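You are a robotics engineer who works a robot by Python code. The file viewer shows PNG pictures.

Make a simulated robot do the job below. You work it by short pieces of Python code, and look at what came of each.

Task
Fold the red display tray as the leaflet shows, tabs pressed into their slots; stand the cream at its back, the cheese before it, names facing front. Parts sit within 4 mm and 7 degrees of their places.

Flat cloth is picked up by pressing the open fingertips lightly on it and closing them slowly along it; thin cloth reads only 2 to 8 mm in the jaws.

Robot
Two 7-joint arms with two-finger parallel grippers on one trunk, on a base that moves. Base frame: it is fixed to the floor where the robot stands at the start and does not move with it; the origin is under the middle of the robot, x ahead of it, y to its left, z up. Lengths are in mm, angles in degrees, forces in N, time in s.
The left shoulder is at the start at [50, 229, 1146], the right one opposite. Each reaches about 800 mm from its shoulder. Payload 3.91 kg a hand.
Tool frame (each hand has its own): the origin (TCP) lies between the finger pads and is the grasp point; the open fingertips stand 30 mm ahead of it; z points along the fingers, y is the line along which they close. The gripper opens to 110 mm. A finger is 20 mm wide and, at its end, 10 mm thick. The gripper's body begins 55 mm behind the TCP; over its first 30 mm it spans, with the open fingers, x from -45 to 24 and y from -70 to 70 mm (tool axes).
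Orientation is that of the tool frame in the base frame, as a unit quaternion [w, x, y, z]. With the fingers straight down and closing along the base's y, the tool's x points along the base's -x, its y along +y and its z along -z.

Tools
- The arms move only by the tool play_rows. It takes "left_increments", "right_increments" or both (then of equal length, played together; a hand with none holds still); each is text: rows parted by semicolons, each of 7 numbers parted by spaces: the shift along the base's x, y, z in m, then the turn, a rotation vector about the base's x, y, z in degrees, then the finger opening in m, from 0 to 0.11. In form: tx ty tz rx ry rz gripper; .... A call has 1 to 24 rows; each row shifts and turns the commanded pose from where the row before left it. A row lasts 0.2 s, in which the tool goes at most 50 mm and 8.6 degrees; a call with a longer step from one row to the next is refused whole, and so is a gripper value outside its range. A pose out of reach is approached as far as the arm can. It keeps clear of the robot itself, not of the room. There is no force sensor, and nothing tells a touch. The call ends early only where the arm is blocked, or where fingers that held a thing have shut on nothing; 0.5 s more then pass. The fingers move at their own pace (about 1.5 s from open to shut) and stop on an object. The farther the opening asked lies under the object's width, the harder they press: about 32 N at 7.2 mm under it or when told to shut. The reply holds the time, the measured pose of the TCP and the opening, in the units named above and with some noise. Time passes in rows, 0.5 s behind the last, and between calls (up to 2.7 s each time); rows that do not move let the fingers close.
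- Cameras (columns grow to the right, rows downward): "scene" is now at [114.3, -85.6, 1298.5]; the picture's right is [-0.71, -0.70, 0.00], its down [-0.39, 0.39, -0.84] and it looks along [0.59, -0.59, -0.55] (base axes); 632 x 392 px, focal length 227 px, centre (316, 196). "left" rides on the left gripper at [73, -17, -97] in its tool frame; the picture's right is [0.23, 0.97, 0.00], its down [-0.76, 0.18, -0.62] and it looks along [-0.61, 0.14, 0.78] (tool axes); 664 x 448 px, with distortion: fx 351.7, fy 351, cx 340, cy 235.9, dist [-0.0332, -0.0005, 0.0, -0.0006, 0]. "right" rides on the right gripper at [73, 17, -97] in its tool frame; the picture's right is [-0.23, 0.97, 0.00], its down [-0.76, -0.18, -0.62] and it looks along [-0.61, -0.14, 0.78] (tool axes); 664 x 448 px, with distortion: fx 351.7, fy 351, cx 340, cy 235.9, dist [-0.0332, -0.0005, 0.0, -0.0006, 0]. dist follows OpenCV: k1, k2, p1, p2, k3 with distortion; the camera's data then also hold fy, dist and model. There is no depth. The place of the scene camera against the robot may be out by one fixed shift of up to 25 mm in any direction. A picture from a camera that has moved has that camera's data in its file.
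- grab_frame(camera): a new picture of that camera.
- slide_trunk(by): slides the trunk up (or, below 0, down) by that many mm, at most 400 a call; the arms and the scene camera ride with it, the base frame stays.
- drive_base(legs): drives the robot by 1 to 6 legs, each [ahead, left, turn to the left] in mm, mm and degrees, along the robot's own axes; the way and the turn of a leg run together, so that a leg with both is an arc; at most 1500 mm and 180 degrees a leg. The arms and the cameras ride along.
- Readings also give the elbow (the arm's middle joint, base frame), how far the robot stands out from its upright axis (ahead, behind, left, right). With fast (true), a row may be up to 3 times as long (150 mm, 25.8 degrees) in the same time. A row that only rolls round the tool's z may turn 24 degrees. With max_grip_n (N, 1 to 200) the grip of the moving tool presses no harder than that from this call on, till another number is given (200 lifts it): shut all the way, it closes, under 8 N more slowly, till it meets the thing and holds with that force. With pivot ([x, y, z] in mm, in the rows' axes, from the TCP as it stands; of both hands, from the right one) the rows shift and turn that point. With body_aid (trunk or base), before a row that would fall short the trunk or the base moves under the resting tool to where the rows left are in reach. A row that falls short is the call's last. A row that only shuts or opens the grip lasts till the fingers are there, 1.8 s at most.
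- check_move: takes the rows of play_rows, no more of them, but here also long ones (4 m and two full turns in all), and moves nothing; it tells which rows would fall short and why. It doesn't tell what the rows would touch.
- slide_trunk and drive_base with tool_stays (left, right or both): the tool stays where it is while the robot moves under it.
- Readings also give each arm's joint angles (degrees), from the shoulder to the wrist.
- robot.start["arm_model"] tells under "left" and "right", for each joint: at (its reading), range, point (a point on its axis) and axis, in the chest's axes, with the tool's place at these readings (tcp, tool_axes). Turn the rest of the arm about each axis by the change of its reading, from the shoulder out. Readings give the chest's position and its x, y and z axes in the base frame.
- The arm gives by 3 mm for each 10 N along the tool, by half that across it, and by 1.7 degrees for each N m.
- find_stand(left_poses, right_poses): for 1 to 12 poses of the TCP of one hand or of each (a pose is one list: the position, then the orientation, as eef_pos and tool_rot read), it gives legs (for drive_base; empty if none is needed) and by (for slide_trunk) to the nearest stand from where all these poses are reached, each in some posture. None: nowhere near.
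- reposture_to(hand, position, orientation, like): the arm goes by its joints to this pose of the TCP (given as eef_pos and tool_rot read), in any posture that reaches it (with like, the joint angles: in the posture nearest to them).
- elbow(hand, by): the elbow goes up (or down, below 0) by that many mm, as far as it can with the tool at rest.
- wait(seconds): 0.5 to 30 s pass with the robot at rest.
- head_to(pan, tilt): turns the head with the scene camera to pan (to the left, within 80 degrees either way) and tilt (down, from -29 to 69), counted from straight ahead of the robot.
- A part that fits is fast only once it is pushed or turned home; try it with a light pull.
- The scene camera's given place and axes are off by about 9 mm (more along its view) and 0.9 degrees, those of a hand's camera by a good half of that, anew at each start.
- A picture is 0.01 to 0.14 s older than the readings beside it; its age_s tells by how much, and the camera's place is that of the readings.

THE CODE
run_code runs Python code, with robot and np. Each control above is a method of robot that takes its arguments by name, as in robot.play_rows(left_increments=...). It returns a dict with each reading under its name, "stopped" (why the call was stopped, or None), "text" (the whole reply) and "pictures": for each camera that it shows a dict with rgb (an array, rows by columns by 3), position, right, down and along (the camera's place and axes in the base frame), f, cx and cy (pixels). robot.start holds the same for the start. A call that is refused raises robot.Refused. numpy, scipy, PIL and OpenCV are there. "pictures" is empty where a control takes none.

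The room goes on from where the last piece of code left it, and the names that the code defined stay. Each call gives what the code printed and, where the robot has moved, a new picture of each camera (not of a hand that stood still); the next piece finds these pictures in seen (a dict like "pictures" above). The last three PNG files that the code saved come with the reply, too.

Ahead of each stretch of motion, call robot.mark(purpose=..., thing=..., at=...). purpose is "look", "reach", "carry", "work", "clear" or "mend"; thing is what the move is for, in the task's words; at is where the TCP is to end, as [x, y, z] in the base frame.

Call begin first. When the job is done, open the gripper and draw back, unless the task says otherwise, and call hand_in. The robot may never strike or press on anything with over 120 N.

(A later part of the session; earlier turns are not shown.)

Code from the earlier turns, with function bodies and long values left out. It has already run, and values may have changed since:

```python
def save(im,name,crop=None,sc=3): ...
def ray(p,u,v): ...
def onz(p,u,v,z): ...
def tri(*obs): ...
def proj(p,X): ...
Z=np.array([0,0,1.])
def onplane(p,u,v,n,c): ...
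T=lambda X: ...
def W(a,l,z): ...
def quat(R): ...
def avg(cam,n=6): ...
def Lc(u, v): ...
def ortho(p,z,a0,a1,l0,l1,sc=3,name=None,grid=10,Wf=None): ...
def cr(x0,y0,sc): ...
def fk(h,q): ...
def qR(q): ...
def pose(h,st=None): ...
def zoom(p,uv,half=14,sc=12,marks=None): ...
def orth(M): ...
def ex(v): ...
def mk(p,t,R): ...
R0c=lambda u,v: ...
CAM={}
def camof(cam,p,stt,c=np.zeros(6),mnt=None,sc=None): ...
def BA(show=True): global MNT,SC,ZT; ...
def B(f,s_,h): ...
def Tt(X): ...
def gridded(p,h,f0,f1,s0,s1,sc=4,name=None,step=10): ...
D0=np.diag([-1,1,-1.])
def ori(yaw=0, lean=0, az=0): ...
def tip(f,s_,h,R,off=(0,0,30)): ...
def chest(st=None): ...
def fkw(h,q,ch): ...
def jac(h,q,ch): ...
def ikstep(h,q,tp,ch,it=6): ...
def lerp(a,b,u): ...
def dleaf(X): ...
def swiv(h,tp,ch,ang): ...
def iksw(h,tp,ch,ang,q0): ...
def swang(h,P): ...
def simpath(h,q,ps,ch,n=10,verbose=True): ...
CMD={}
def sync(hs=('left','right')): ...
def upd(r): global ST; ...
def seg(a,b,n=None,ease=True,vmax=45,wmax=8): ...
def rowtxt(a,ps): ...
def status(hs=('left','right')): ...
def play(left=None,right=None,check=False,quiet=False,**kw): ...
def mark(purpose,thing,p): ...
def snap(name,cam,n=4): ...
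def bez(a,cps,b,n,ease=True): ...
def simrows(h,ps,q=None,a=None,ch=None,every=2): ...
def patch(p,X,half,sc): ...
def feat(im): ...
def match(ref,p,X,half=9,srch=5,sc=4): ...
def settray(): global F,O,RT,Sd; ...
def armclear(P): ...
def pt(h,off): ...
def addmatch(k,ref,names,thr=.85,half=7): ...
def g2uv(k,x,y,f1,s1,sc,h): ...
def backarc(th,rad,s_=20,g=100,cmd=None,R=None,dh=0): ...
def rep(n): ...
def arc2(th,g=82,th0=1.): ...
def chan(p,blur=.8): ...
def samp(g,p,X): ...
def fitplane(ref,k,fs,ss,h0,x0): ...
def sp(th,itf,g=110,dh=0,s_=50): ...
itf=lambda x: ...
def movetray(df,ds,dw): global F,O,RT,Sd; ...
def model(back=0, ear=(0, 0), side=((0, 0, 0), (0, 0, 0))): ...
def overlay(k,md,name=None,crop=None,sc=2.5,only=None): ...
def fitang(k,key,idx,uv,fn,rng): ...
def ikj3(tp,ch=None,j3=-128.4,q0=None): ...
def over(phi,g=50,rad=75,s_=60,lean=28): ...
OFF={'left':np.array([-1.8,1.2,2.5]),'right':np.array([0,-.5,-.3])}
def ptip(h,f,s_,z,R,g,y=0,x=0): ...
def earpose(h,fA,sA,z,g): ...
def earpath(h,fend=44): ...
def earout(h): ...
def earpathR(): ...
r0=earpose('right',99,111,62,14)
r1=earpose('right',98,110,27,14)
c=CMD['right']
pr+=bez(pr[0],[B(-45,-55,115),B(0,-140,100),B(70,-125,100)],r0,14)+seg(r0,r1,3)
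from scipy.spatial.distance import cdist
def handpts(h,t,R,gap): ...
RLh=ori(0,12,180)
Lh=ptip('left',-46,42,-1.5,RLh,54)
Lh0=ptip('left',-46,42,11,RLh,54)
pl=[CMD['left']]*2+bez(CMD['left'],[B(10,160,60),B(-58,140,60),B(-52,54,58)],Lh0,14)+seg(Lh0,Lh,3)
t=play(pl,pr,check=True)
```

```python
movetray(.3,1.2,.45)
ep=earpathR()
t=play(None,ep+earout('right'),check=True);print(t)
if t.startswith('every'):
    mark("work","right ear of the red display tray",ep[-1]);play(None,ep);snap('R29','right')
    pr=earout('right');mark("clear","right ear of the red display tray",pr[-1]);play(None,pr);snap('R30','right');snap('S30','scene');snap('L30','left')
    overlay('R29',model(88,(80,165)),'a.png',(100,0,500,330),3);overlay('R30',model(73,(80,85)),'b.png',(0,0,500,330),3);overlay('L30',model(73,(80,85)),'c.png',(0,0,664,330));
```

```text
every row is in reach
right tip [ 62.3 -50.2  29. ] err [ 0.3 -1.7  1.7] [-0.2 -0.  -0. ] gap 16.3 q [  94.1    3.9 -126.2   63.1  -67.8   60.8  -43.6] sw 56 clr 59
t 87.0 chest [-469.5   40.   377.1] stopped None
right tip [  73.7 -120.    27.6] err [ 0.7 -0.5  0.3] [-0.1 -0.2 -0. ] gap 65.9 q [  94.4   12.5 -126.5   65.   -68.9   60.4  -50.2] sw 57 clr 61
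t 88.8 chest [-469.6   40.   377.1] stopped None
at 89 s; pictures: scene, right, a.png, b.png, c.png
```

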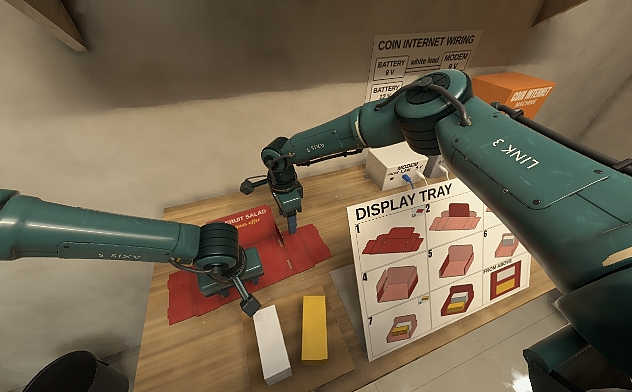

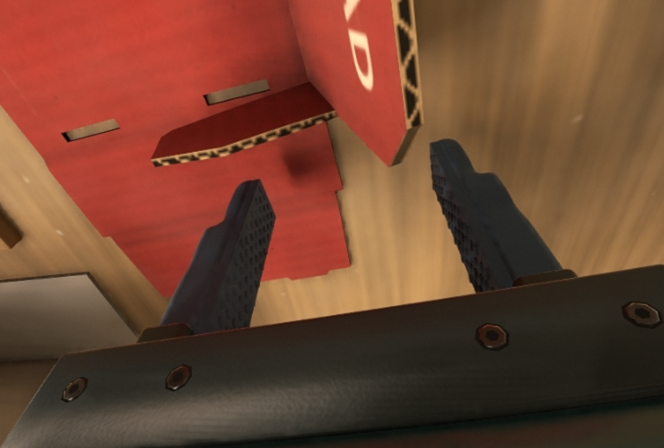

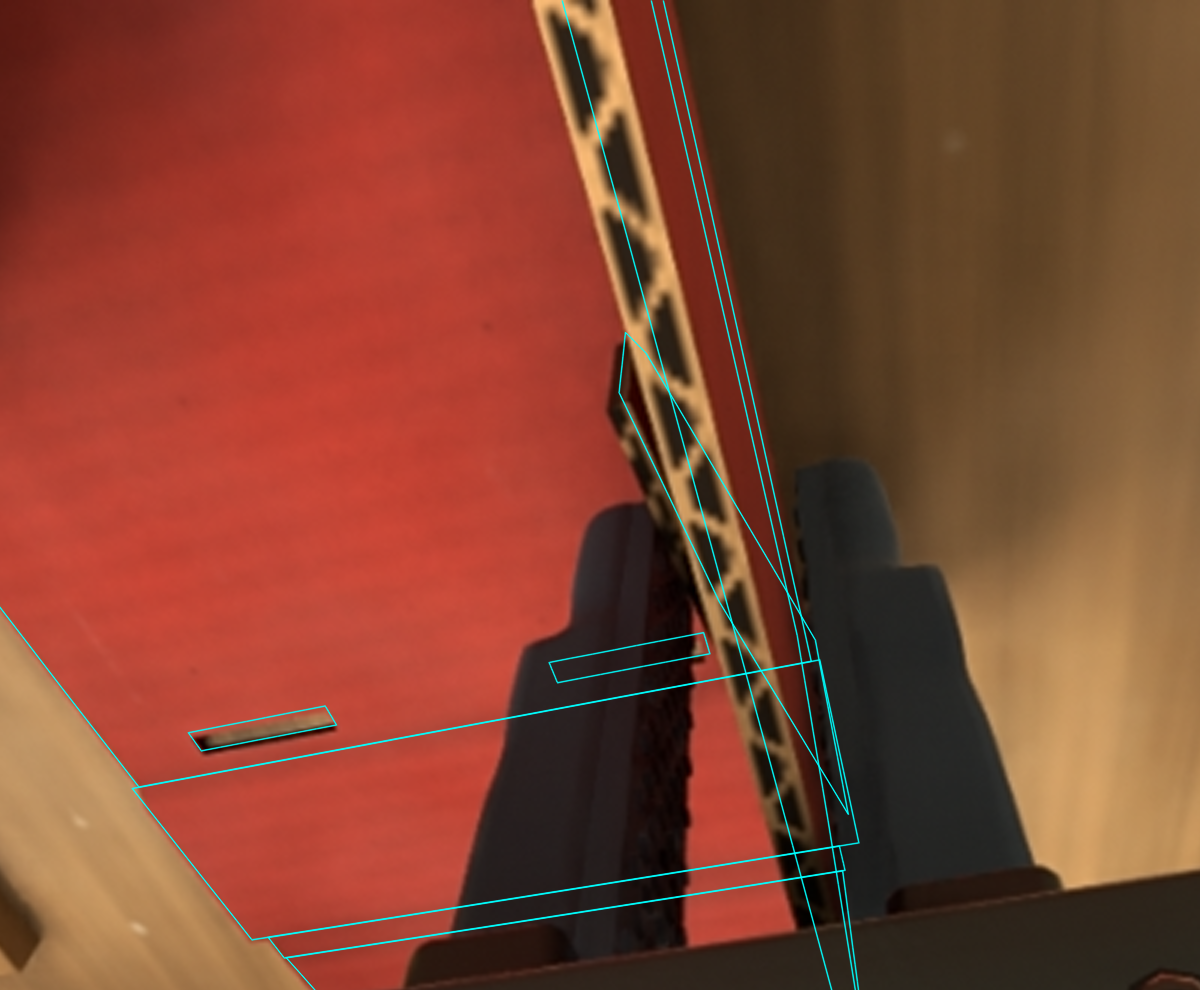

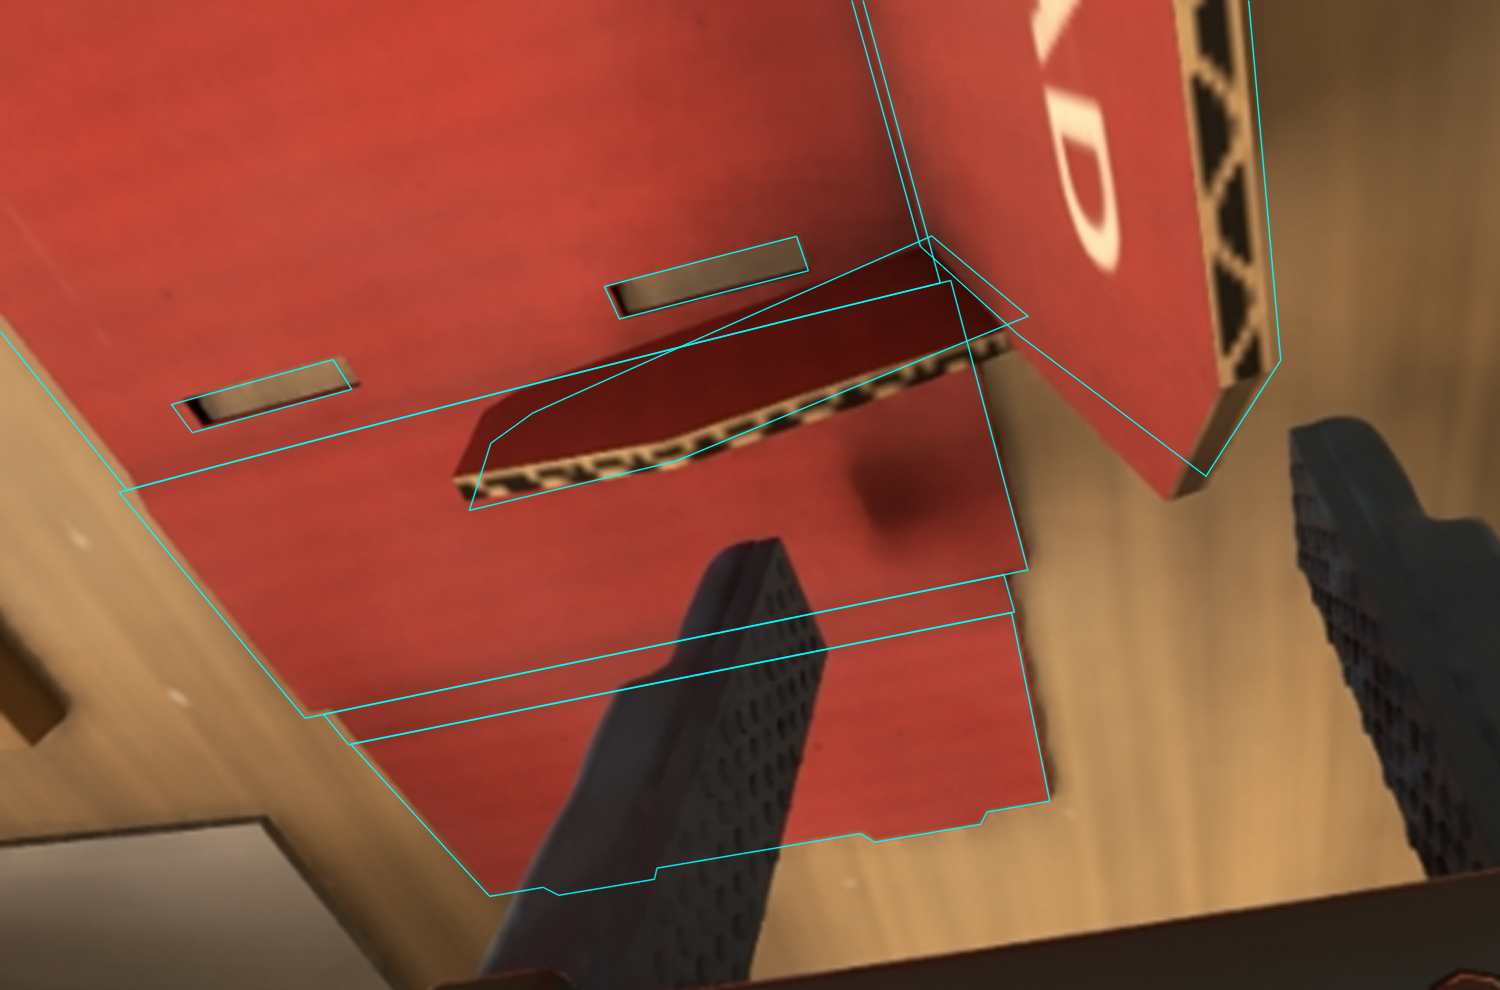

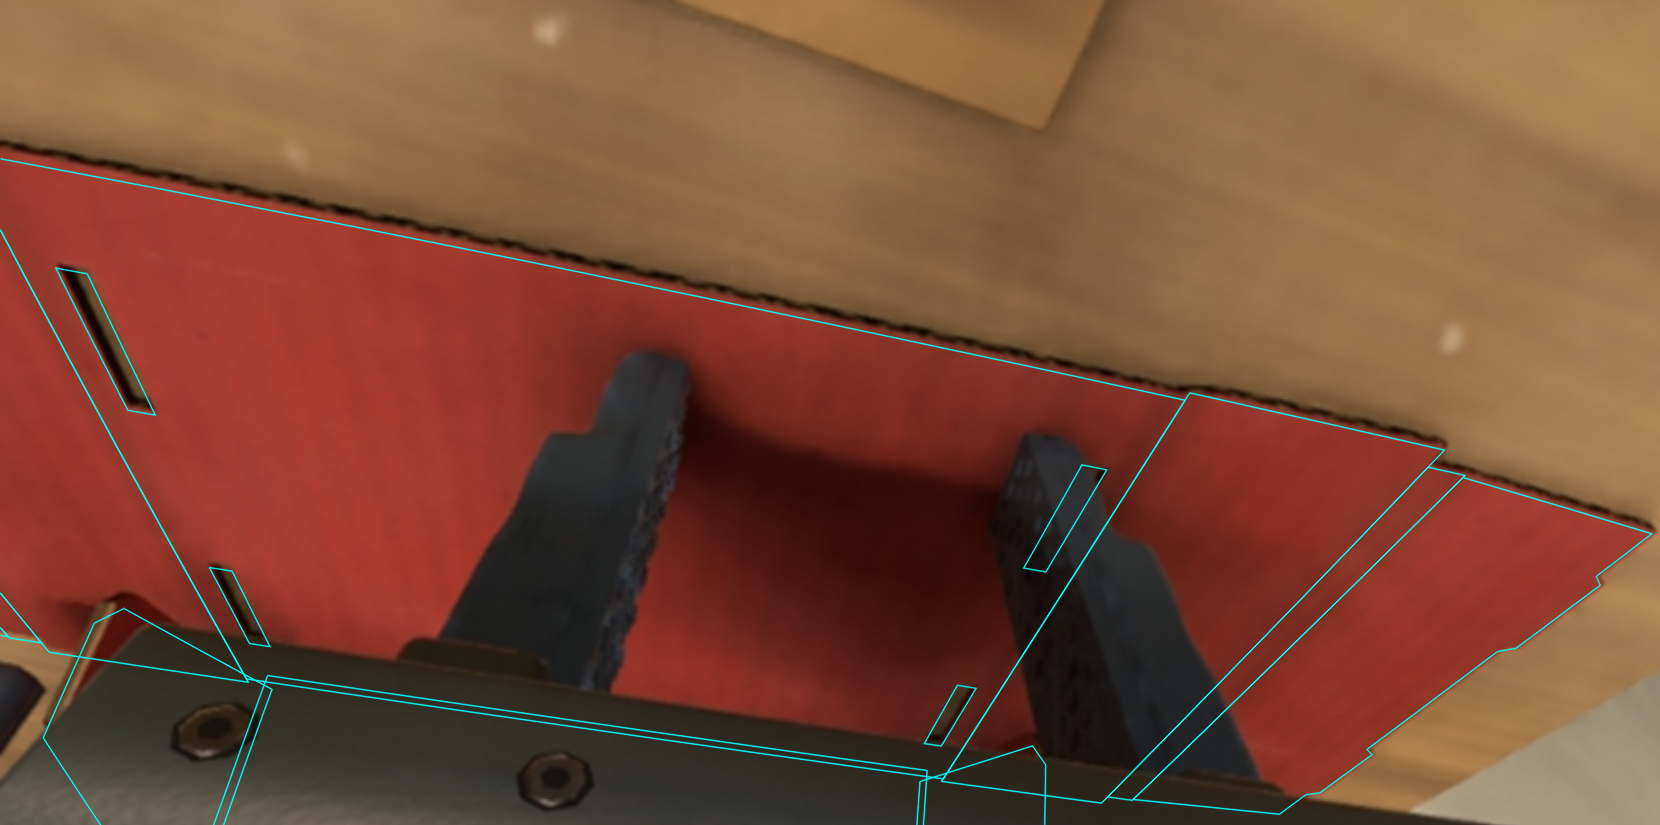

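```python
OFF['right']=np.array([0,-.6,.5])
def sidep(h,x,sh,g=90,dh=0,f=-8,al=4):
    sg=1 if h=='left' else -1;t=np.radians(x);r_=99.1-sh
    return ptip(h,f,sg*(90+r_*np.cos(t)),.7+dh+r_*np.sin(t),ori(0,al,90*sg),g,y=sg*g/2)
a0=sidep('right',0,-6,dh=8);a1=sidep('right',0,-5,dh=-1.7)
c=CMD['right'];pr=bez(c,[B(40,-160,62),B(-5,-155,58)],a0,14)+seg(a0,a1,3)
for p in pr[::3]+pr[-1:]: print(Tt(p[0])-[0,0,30],*ikj3(p,j3=-124))
t=play(None,pr,check=True);print(t)
if t.startswith('every'):
    mark("reach","right side of the red display tray",a1);play(None,pr);print(pt('right',(0,-45,30)),pt('right',(0,45,30)));snap('R31','right')
    gridded(CAM['R31'],3,-80,70,-230,-50,7,'a.png')
```

```text
[  71.2 -121.6   27.5] [  93.4   13.9 -124.    65.7  -71.6   61.6  -52.1] 59 56 175
[  55.1 -136.6   28.9] [  94.7   18.8 -124.    72.9  -74.2   59.7  -70. ] 60 62 155
[  34.1 -148.2   28.7] [  95.7   23.6 -124.    80.2  -77.1   58.   -89.3] 61 58 133
[  11.  -153.6   25.1] [  95.9   27.5 -124.    86.7  -80.    56.6 -108.5] 63 48 98
[  -7.1 -152.2   13.9] [  94.7   29.3 -124.    90.2  -82.4   55.3 -126.3] 63 36 77
[  -8.  -151.     4.8] [  93.4   28.9 -124.    89.5  -83.1   54.6 -128.8] 63 31 81
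[  -8.  -150.7    1.6] [  93.    28.7 -124.    89.2  -83.3   54.4 -128.8] 63 29 82
every row is in reach
right tip [  -7.6 -148.1    4.2] err [0.4 0.5 2.6] [-0.3 -0.2 -0.1] gap 89.9 q [  93.8   28.7 -124.5   89.6  -83.1   54.3 -128.4] sw 63 clr 29
t 92.4 chest [-470.7   40.7  374.8] stopped None
[  -7.7 -193.     1.3] [  -7.5 -103.2    7.2]
at 92 s; pictures: scene, right, a.png
```

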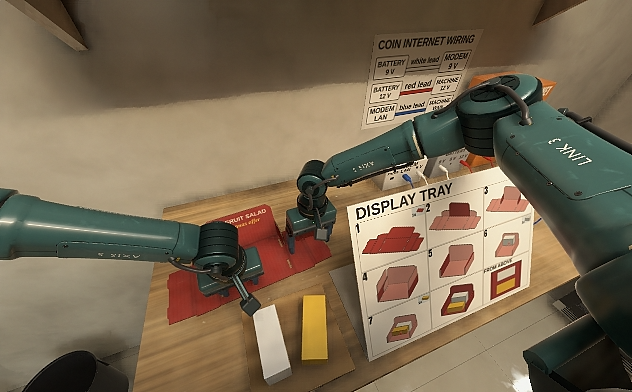

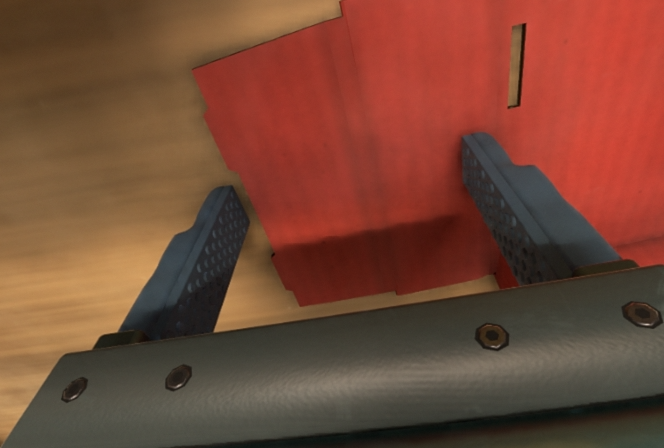

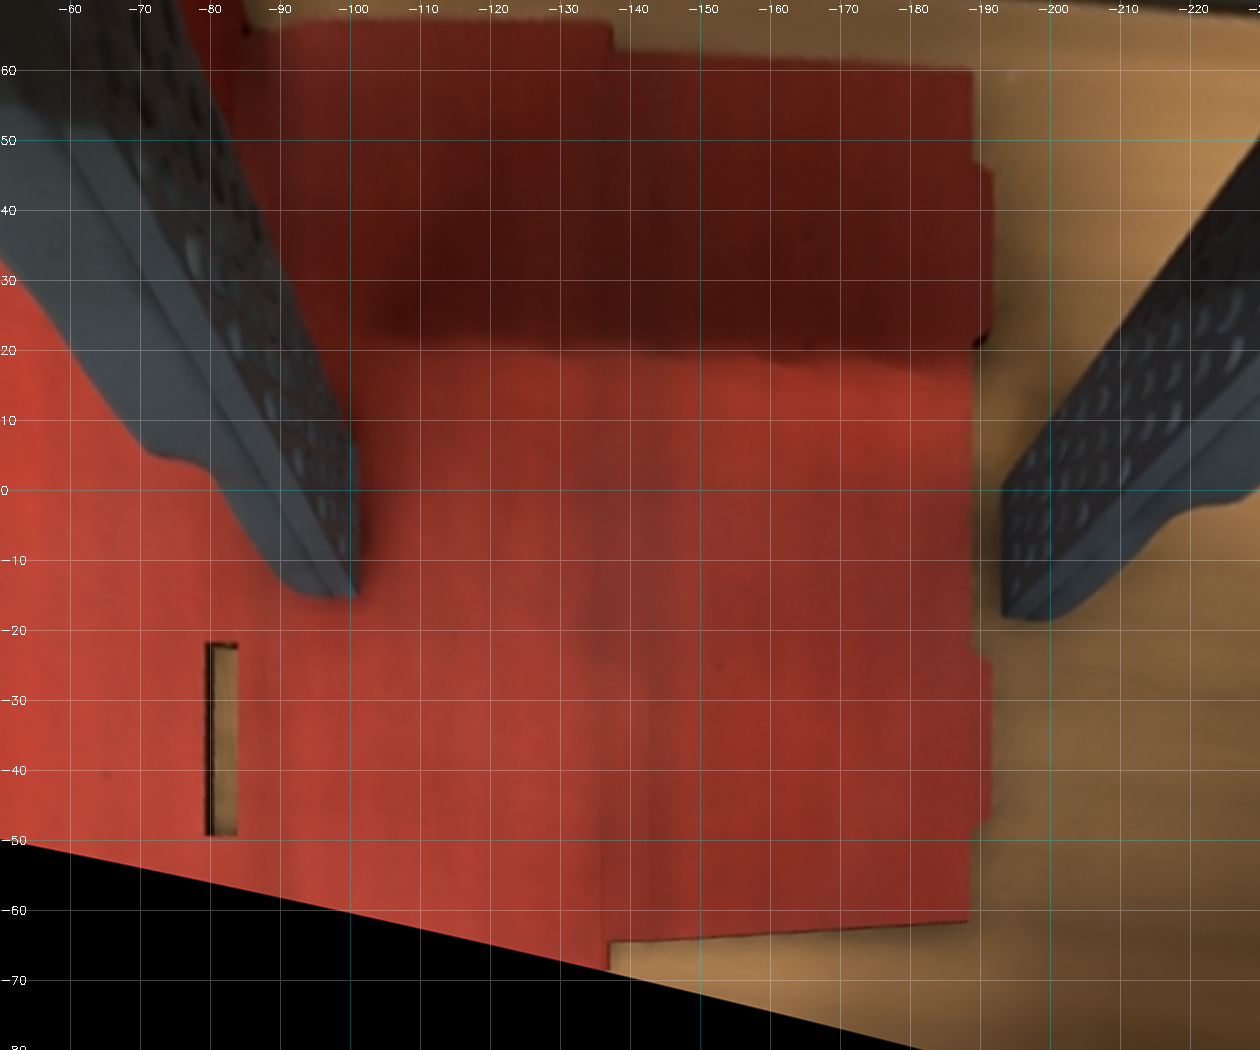

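```python
def lift1(h,e=0): return [sidep(h,0,-2+e,dh=-1.6),sidep(h,0,1+e,dh=-1.3),sidep(h,0,2.8+e,dh=-.5)]+[sidep(h,x,sh+e) for x,sh in((1.2,3.6),(3,4.2),(5.5,4.8),(8.5,5.4),(12,6.1),(15,6.8))]
pr=lift1('right');mark("work","right side of the red display tray",pr[-1]);play(None,pr);print(pt('right',(0,-45,30)));snap('R32','right');snap('L32','left')
overlay('R32',model(75,(80,89),((0,0,0),(0,16,16))),'a.png',(100,0,664,330));overlay('L32',model(75,(80,89),((0,0,0),(0,16,16))),'b.png',(0,0,300,330));
```

```text
right tip [  -7.8 -139.1   29.1] err [ 0.2 -5.5  1.9] [-0.9 -0.1 -0.2] gap 91.4 q [  96.3   27.8 -123.2   91.   -82.2   57.4 -126.4] sw 64 clr 43
t 94.6 chest [-469.9   39.   376. ] stopped None
[  -8.  -184.    26.6]
at 95 s; pictures: scene, right, a.png, b.png
```

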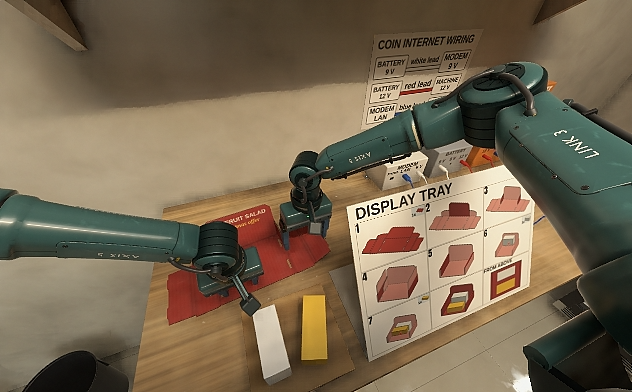

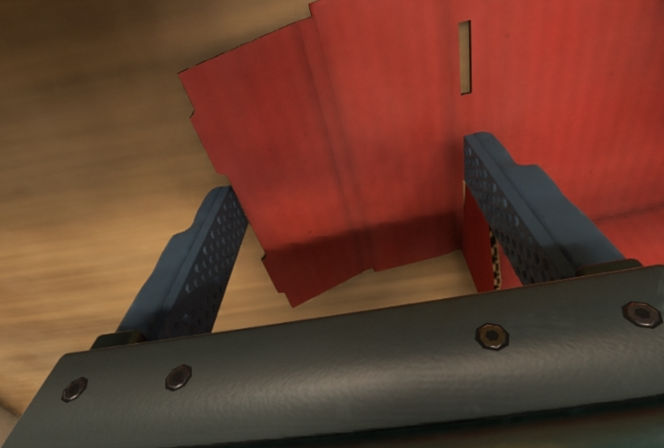

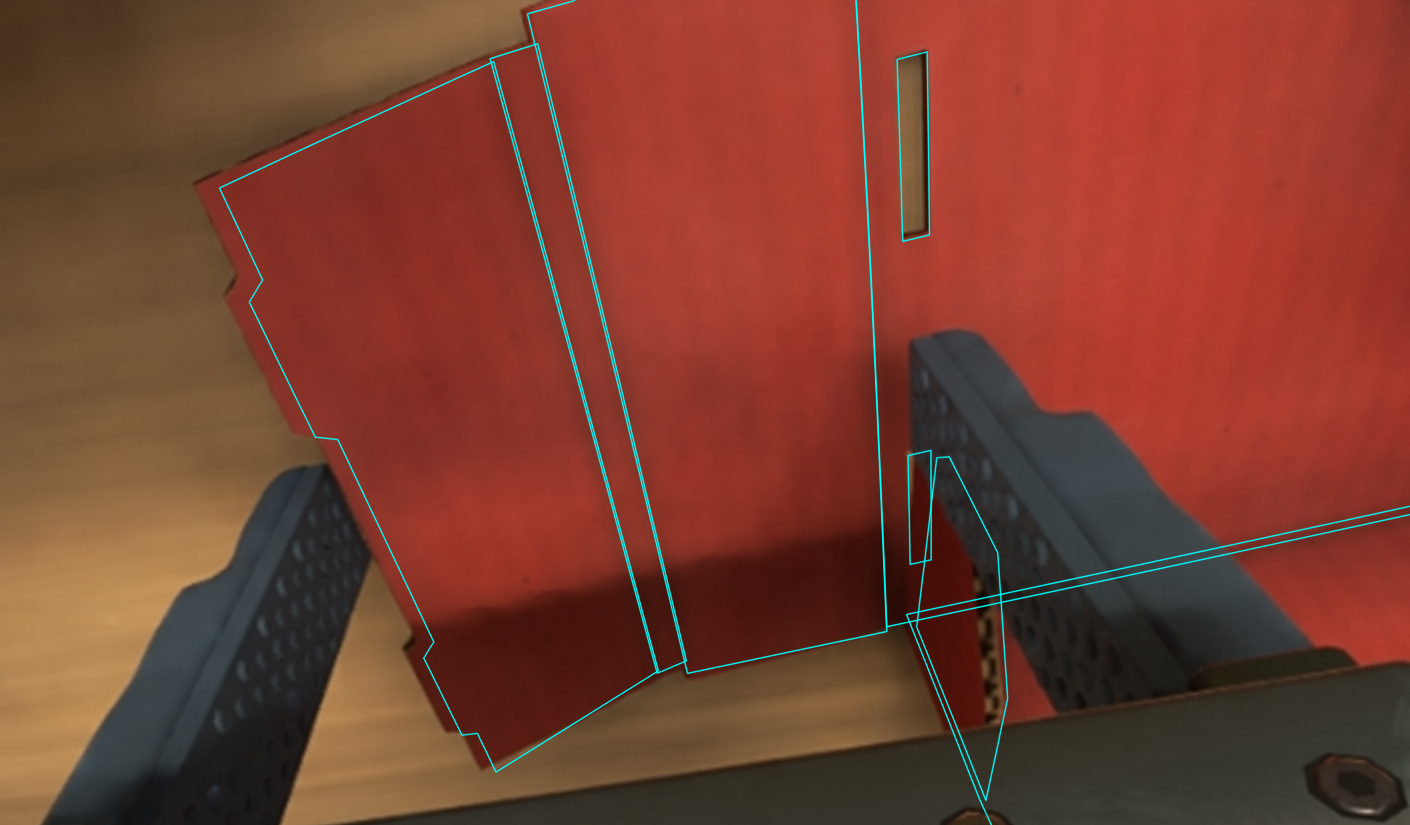

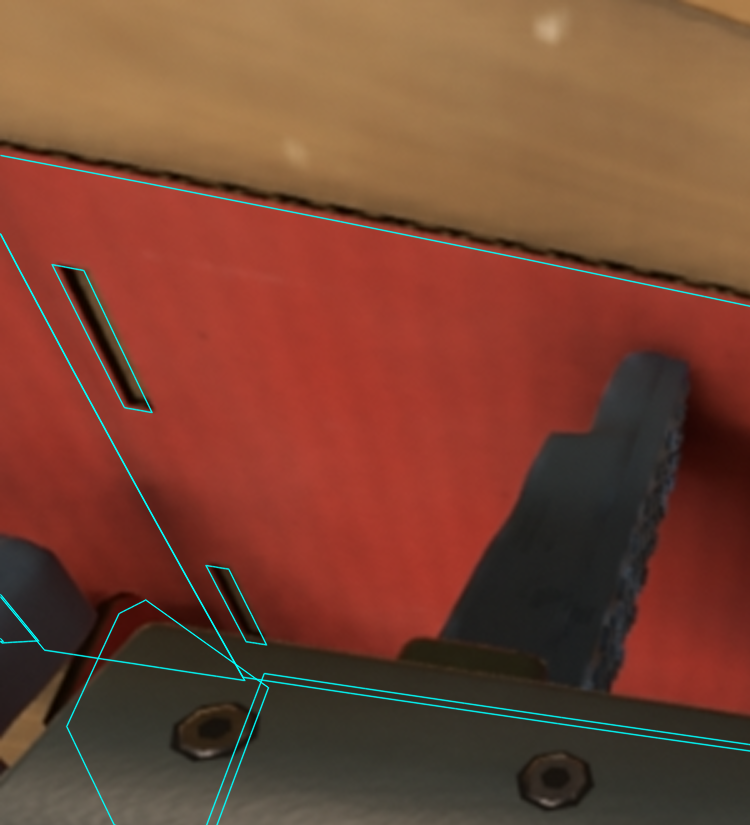

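```python
LIFT2=((18,7,90),(22,7.3,90),(27,8,88),(33,9.5,84),(40,11.5,78),(48,14,70),(57,16.5,60),(66,18.5,48),(72,19.5,40))
LIFT3=((78,20.5,34),(86,21,27),(94,21,22),(100,21,22),(104,21,22))
pr=[sidep('right',x,sh,g) for x,sh,g in LIFT2]
mark("work","right side of the red display tray",sidep('right',*LIFT3[-1]));play(None,pr);print(pt('right',(0,-20,30)));snap('R33','right');snap('S33','scene')
md=model(75,(80,89),((0,0,0),(45,28,28)))
overlay('R33',md,'a.png',(100,0,664,330));overlay('S33',md,'b.png',(220,170,360,310),8);
```

```text
right tip [ -6.8 -94.7  77.8] err [ 1.2 -0.7  0.5] [-0.2 -0.3 -0.4] gap 40.2 q [ 101.3   23.9 -120.1   93.1  -78.    61.  -122.2] sw 64 clr 71
t 96.8 chest [-469.7   39.5  375.5] stopped None
[  -6.9 -114.7   76.5]
at 97 s; pictures: scene, right, a.png, b.png
```

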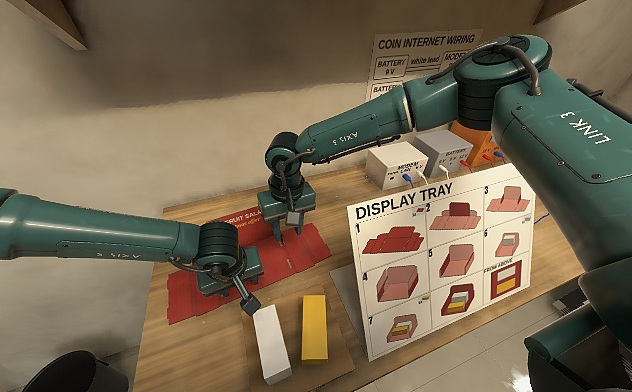

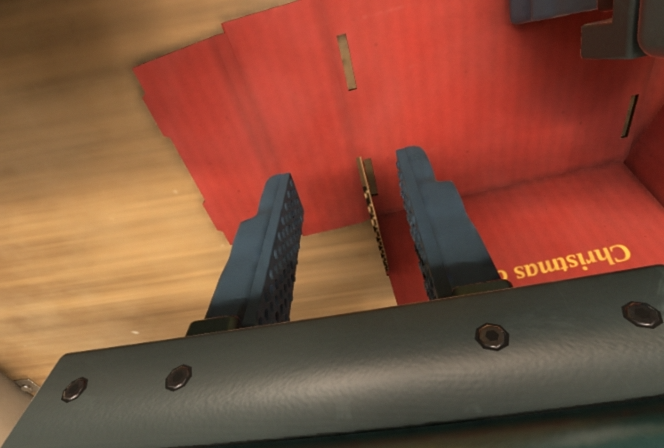

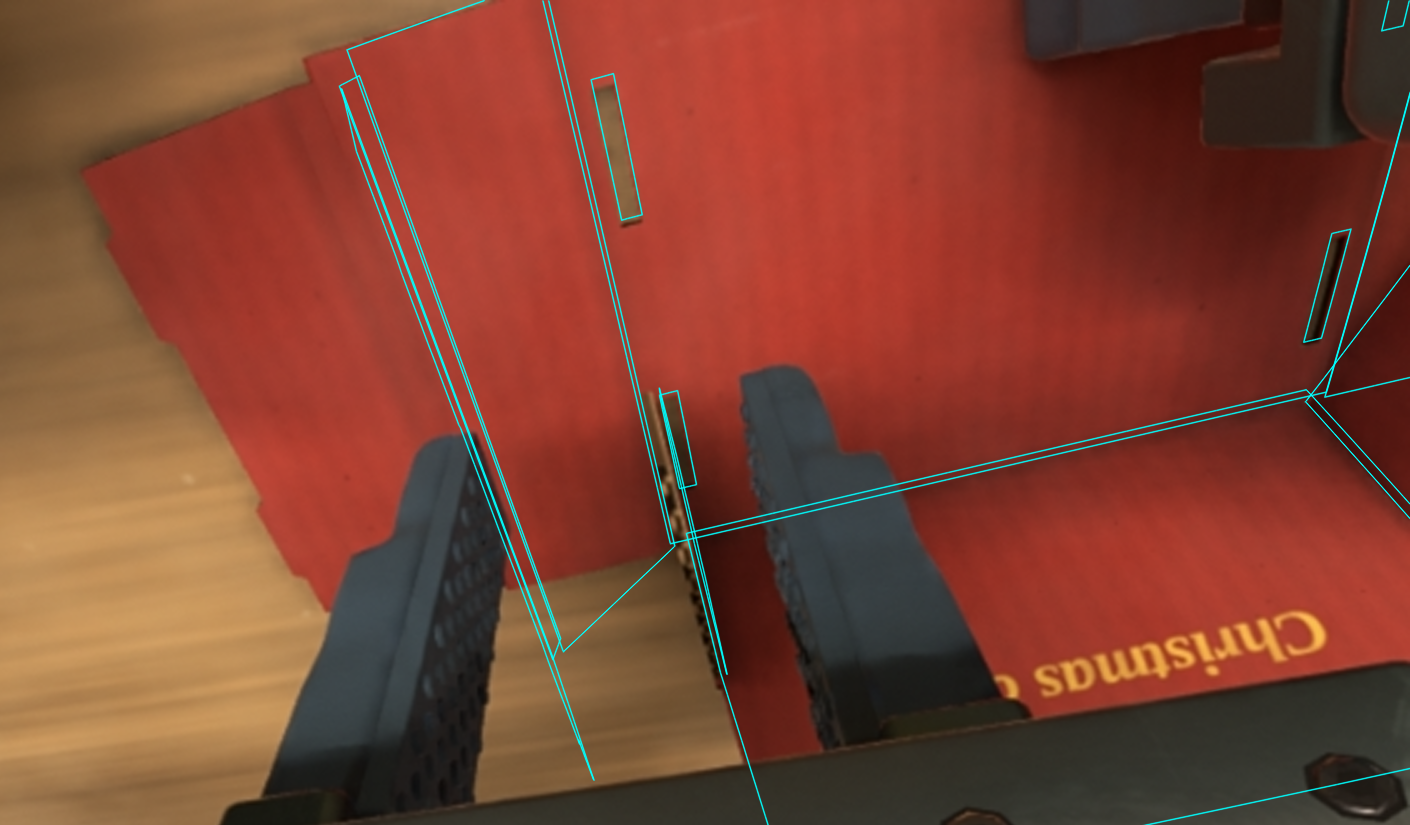

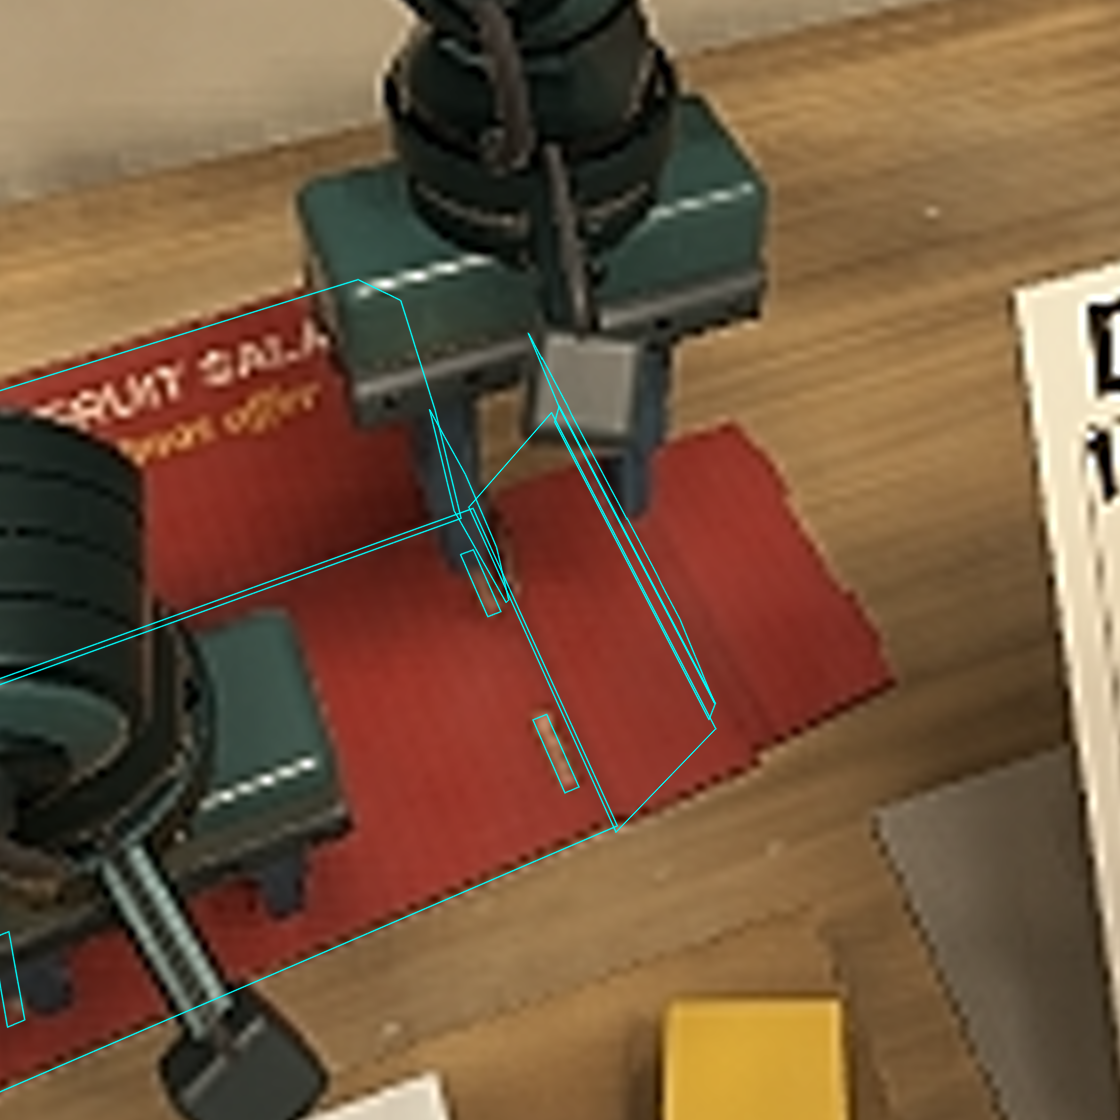

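```python
md=model(75,(80,89))
overlay('R33',md,'a.png',(110,0,400,280),5);snap('L33','left');overlay('L33',md,'b.png',(0,0,664,330));gridded(CAM['R33'],3,-80,70,-230,-50,7,'c.png');
```

```text
at 97 s; pictures: a.png, b.png, c.png
```

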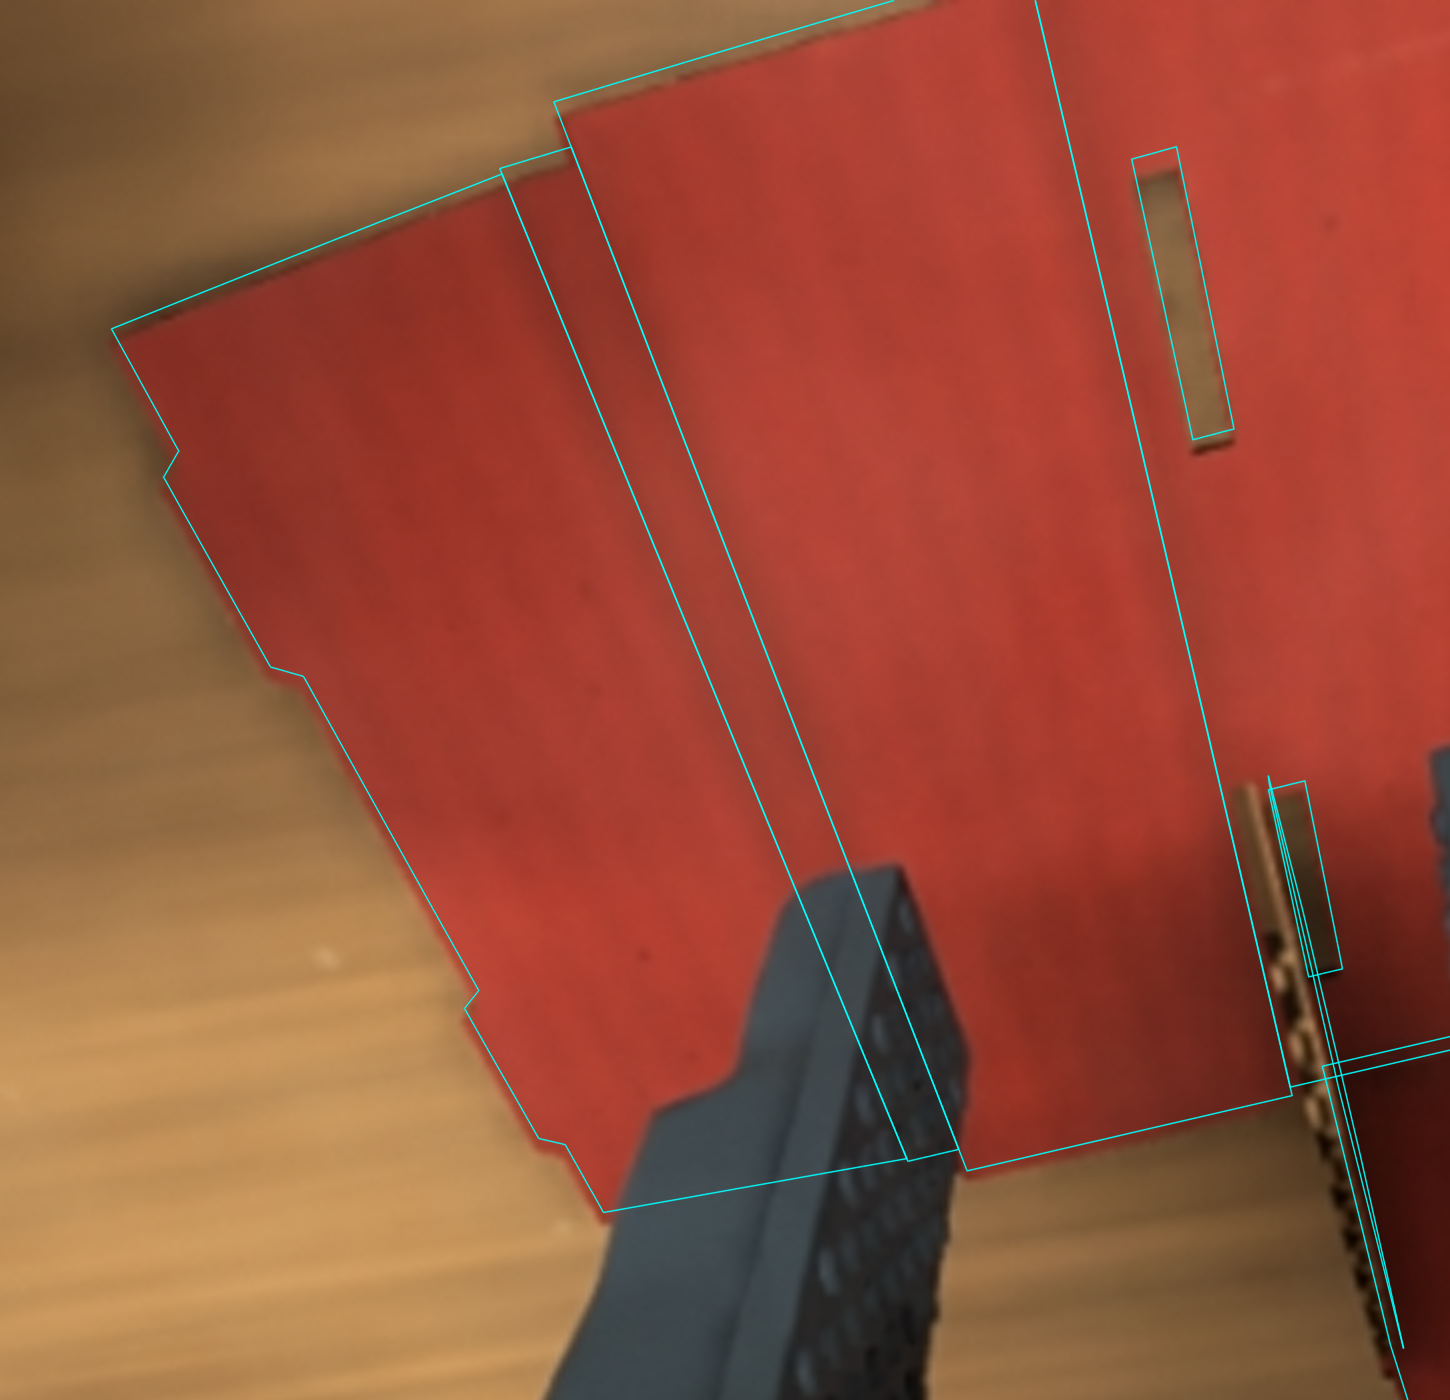

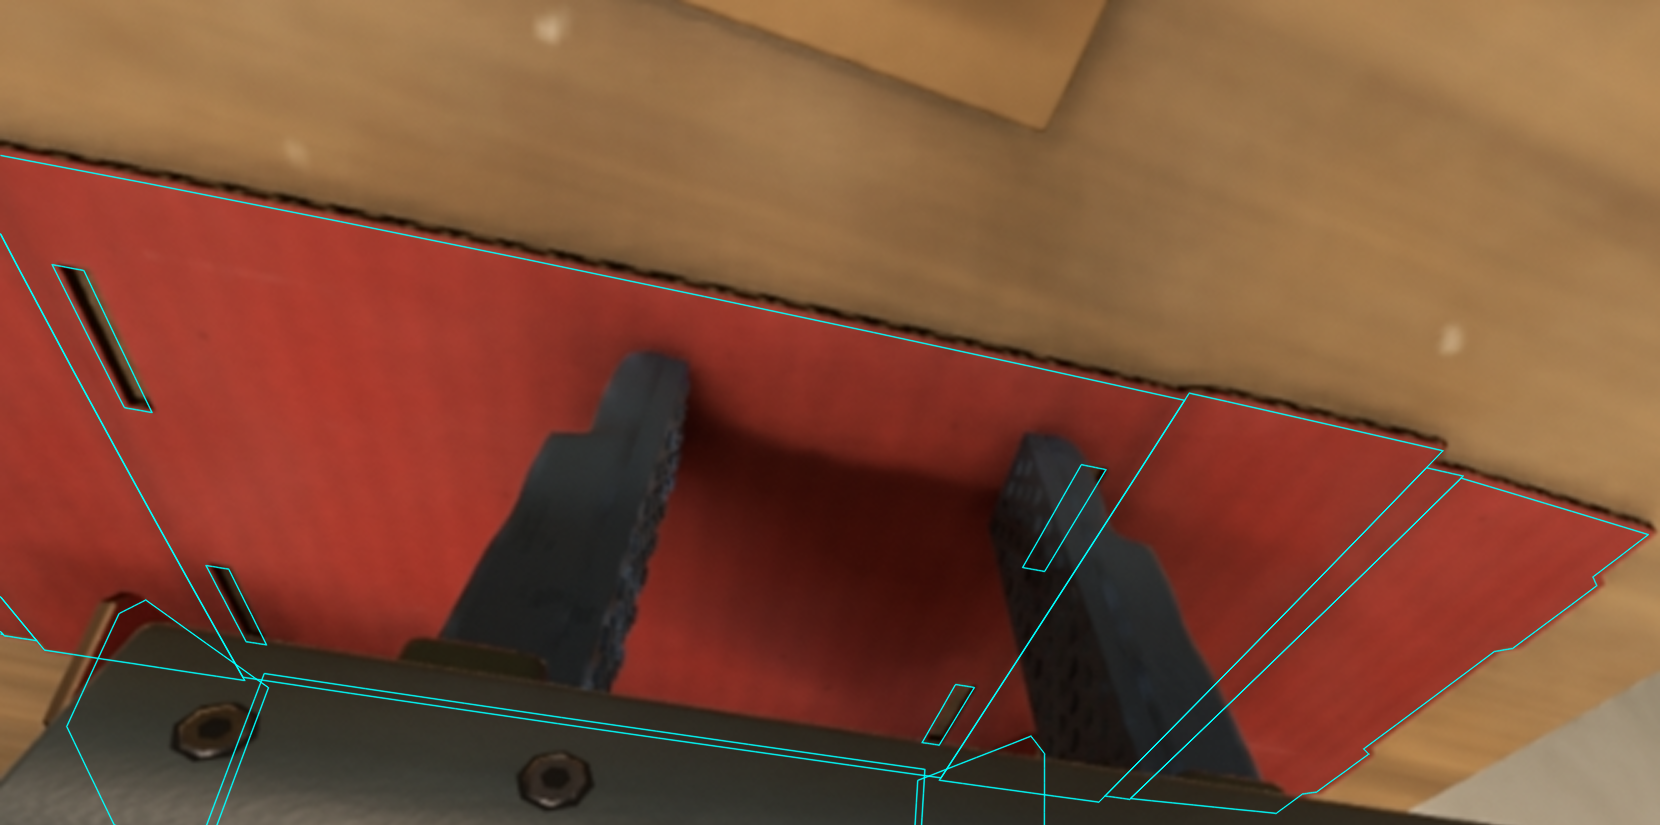

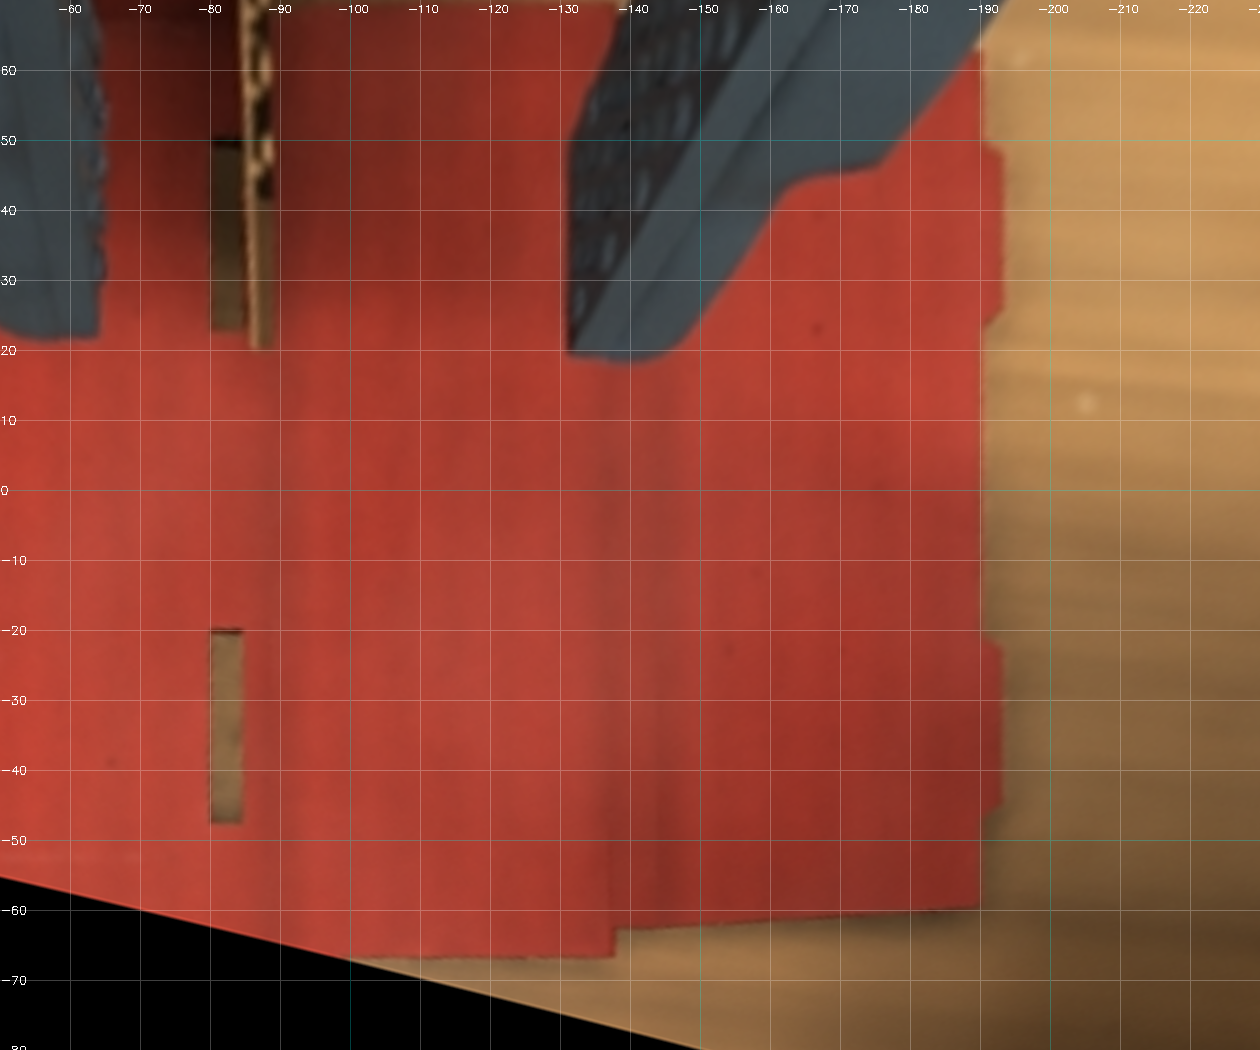

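```python
def sidew(h,x,sh,yaw=-5,lean=0,g=76,dh=0,f=-17,al=4.5):
    sg=1 if h=='left' else -1;t=np.radians(x);r_=99.1-sh
    R=RT@ex([0,0,-sg*yaw])@ex([0,lean,0])@ex([-sg*al,0,0])@D0
    return ptip(h,f,sg*(90+r_*np.cos(t)),.7+dh+r_*np.sin(t),R,g,y=sg*g/2,x=10)
def lift1(h,e=0):
    return [sidew(h,0,-2+e,dh=-1.6),sidew(h,0,1+e,dh=-1.3),sidew(h,0,2.8+e,dh=-.5)]+[sidew(h,x,sh+e,y,l) for x,sh,y,l in((1.2,3.5,-5,0),(3,4,-5,0),(5.5,4.3,-5,2),(7,4.5,-5,6.5),(8,4.6,-5,11.5),(9,4.8,-5,15),(10,5,-1.5,15),(11.5,5.2,2,15),(13.5,5.6,2,15),(15,6,2,15))]
a0=sidew('right',0,-7,dh=8);a1=sidew('right',0,-5.5,dh=-1.7)
c=CMD['right'];pr=bez(c,[a0[0]+Z*55],a0,7)+seg(a0,a1,3)
print(Tt(a1[0]+a1[1]@[-10,-38,30]),Tt(a1[0]+a1[1]@[10,-38,30]),Tt(a1[0]+a1[1]@[-10,38,30]))
l1=lift1('right');b=l1[-1];print(Tt(b[0]+b[1]@[-10,-38,30]),Tt(b[0]+b[1]@[10,-38,30]),Tt(b[0]+b[1]@[-10,38,30]))
for p in [a1]+l1[3::3]: print(Tt(p[0])-[0,0,30],*ikj3(p,j3=-120))
print(play(None,pr+l1,check=True))
```

```text
[   2.9 -195.7   -1.5] [ -17.  -194.    -1.5] [   9.5 -120.3    4.5]
[   2.3 -178.7   19.1] [ -17.  -179.3   24.3] [   1.2 -102.9   24.9]
[  -3.9 -159.5    1.4] [  90.6   31.2 -120.    88.7  -85.6   56.6 -125.3] 67 23 86
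[  -3.9 -150.5    5.1] [  91.1   30.1 -120.    88.9  -85.3   56.8 -124.1] 67 26 84
[  -0.3 -149.1   13.3] [  91.6   27.3 -120.    82.5  -75.2   61.9 -131.4] 66 38 91
[   2.1 -147.    15.7] [  90.3   22.6 -120.    72.5  -65.5   70.3 -142.2] 65 39 105
[  -0.1 -143.2   23.5] [  91.3   22.2 -120.    73.5  -65.6   71.3 -144.3] 65 45 99
every row is in reach
at 97 s; pictures: scene
```

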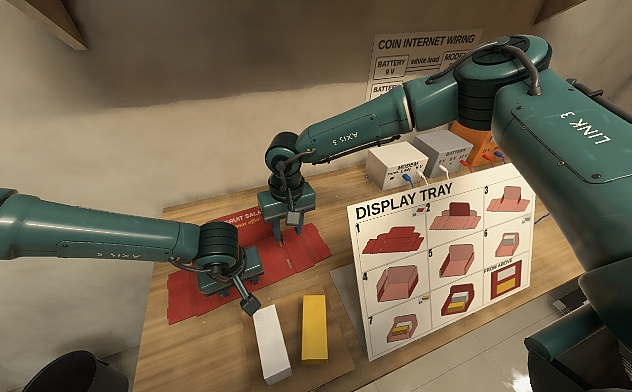

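```python
mark("mend","right side of the red display tray",a1);play(None,pr);c1=pt('right',(10,-38,30));print(c1)
if -197<c1[1]<-190.5 and c1[2]<2:
    mark("work","right side of the red display tray",l1[-1]);play(None,l1);print(pt('right',(10,-38,30)),pt('right',(-10,-38,30)));snap('R34','right')
    save(CAM['R34'],'a.png',(140,30,540,320),4)
```

```text
right tip [  -3.4 -158.1    3.2] err [ 0.4 -1.   1.8] [-0.5 -0.2 -0.1] gap 76.7 q [  93.6   29.6 -124.8   88.7  -82.7   53.7 -125.3] sw 63 clr 30
t 99.0 chest [-471.1   39.6  378.1] stopped None
[ -16.7 -195.     0.5]
right tip [  -6.4 -145.8   24.7] err [ 1.5 -4.7  0.1] [-1.  -0.1 -0.1] gap 77.6 q [  90.3   22.7 -118.4   73.2  -67.9   72.7 -143.4] sw 66 clr 42
t 101.9 chest [-469.7   38.9  377.8] stopped None
[ -15.6 -184.    25.1] [   3.8 -183.5   20. ]
at 102 s; pictures: scene, right, a.png
```

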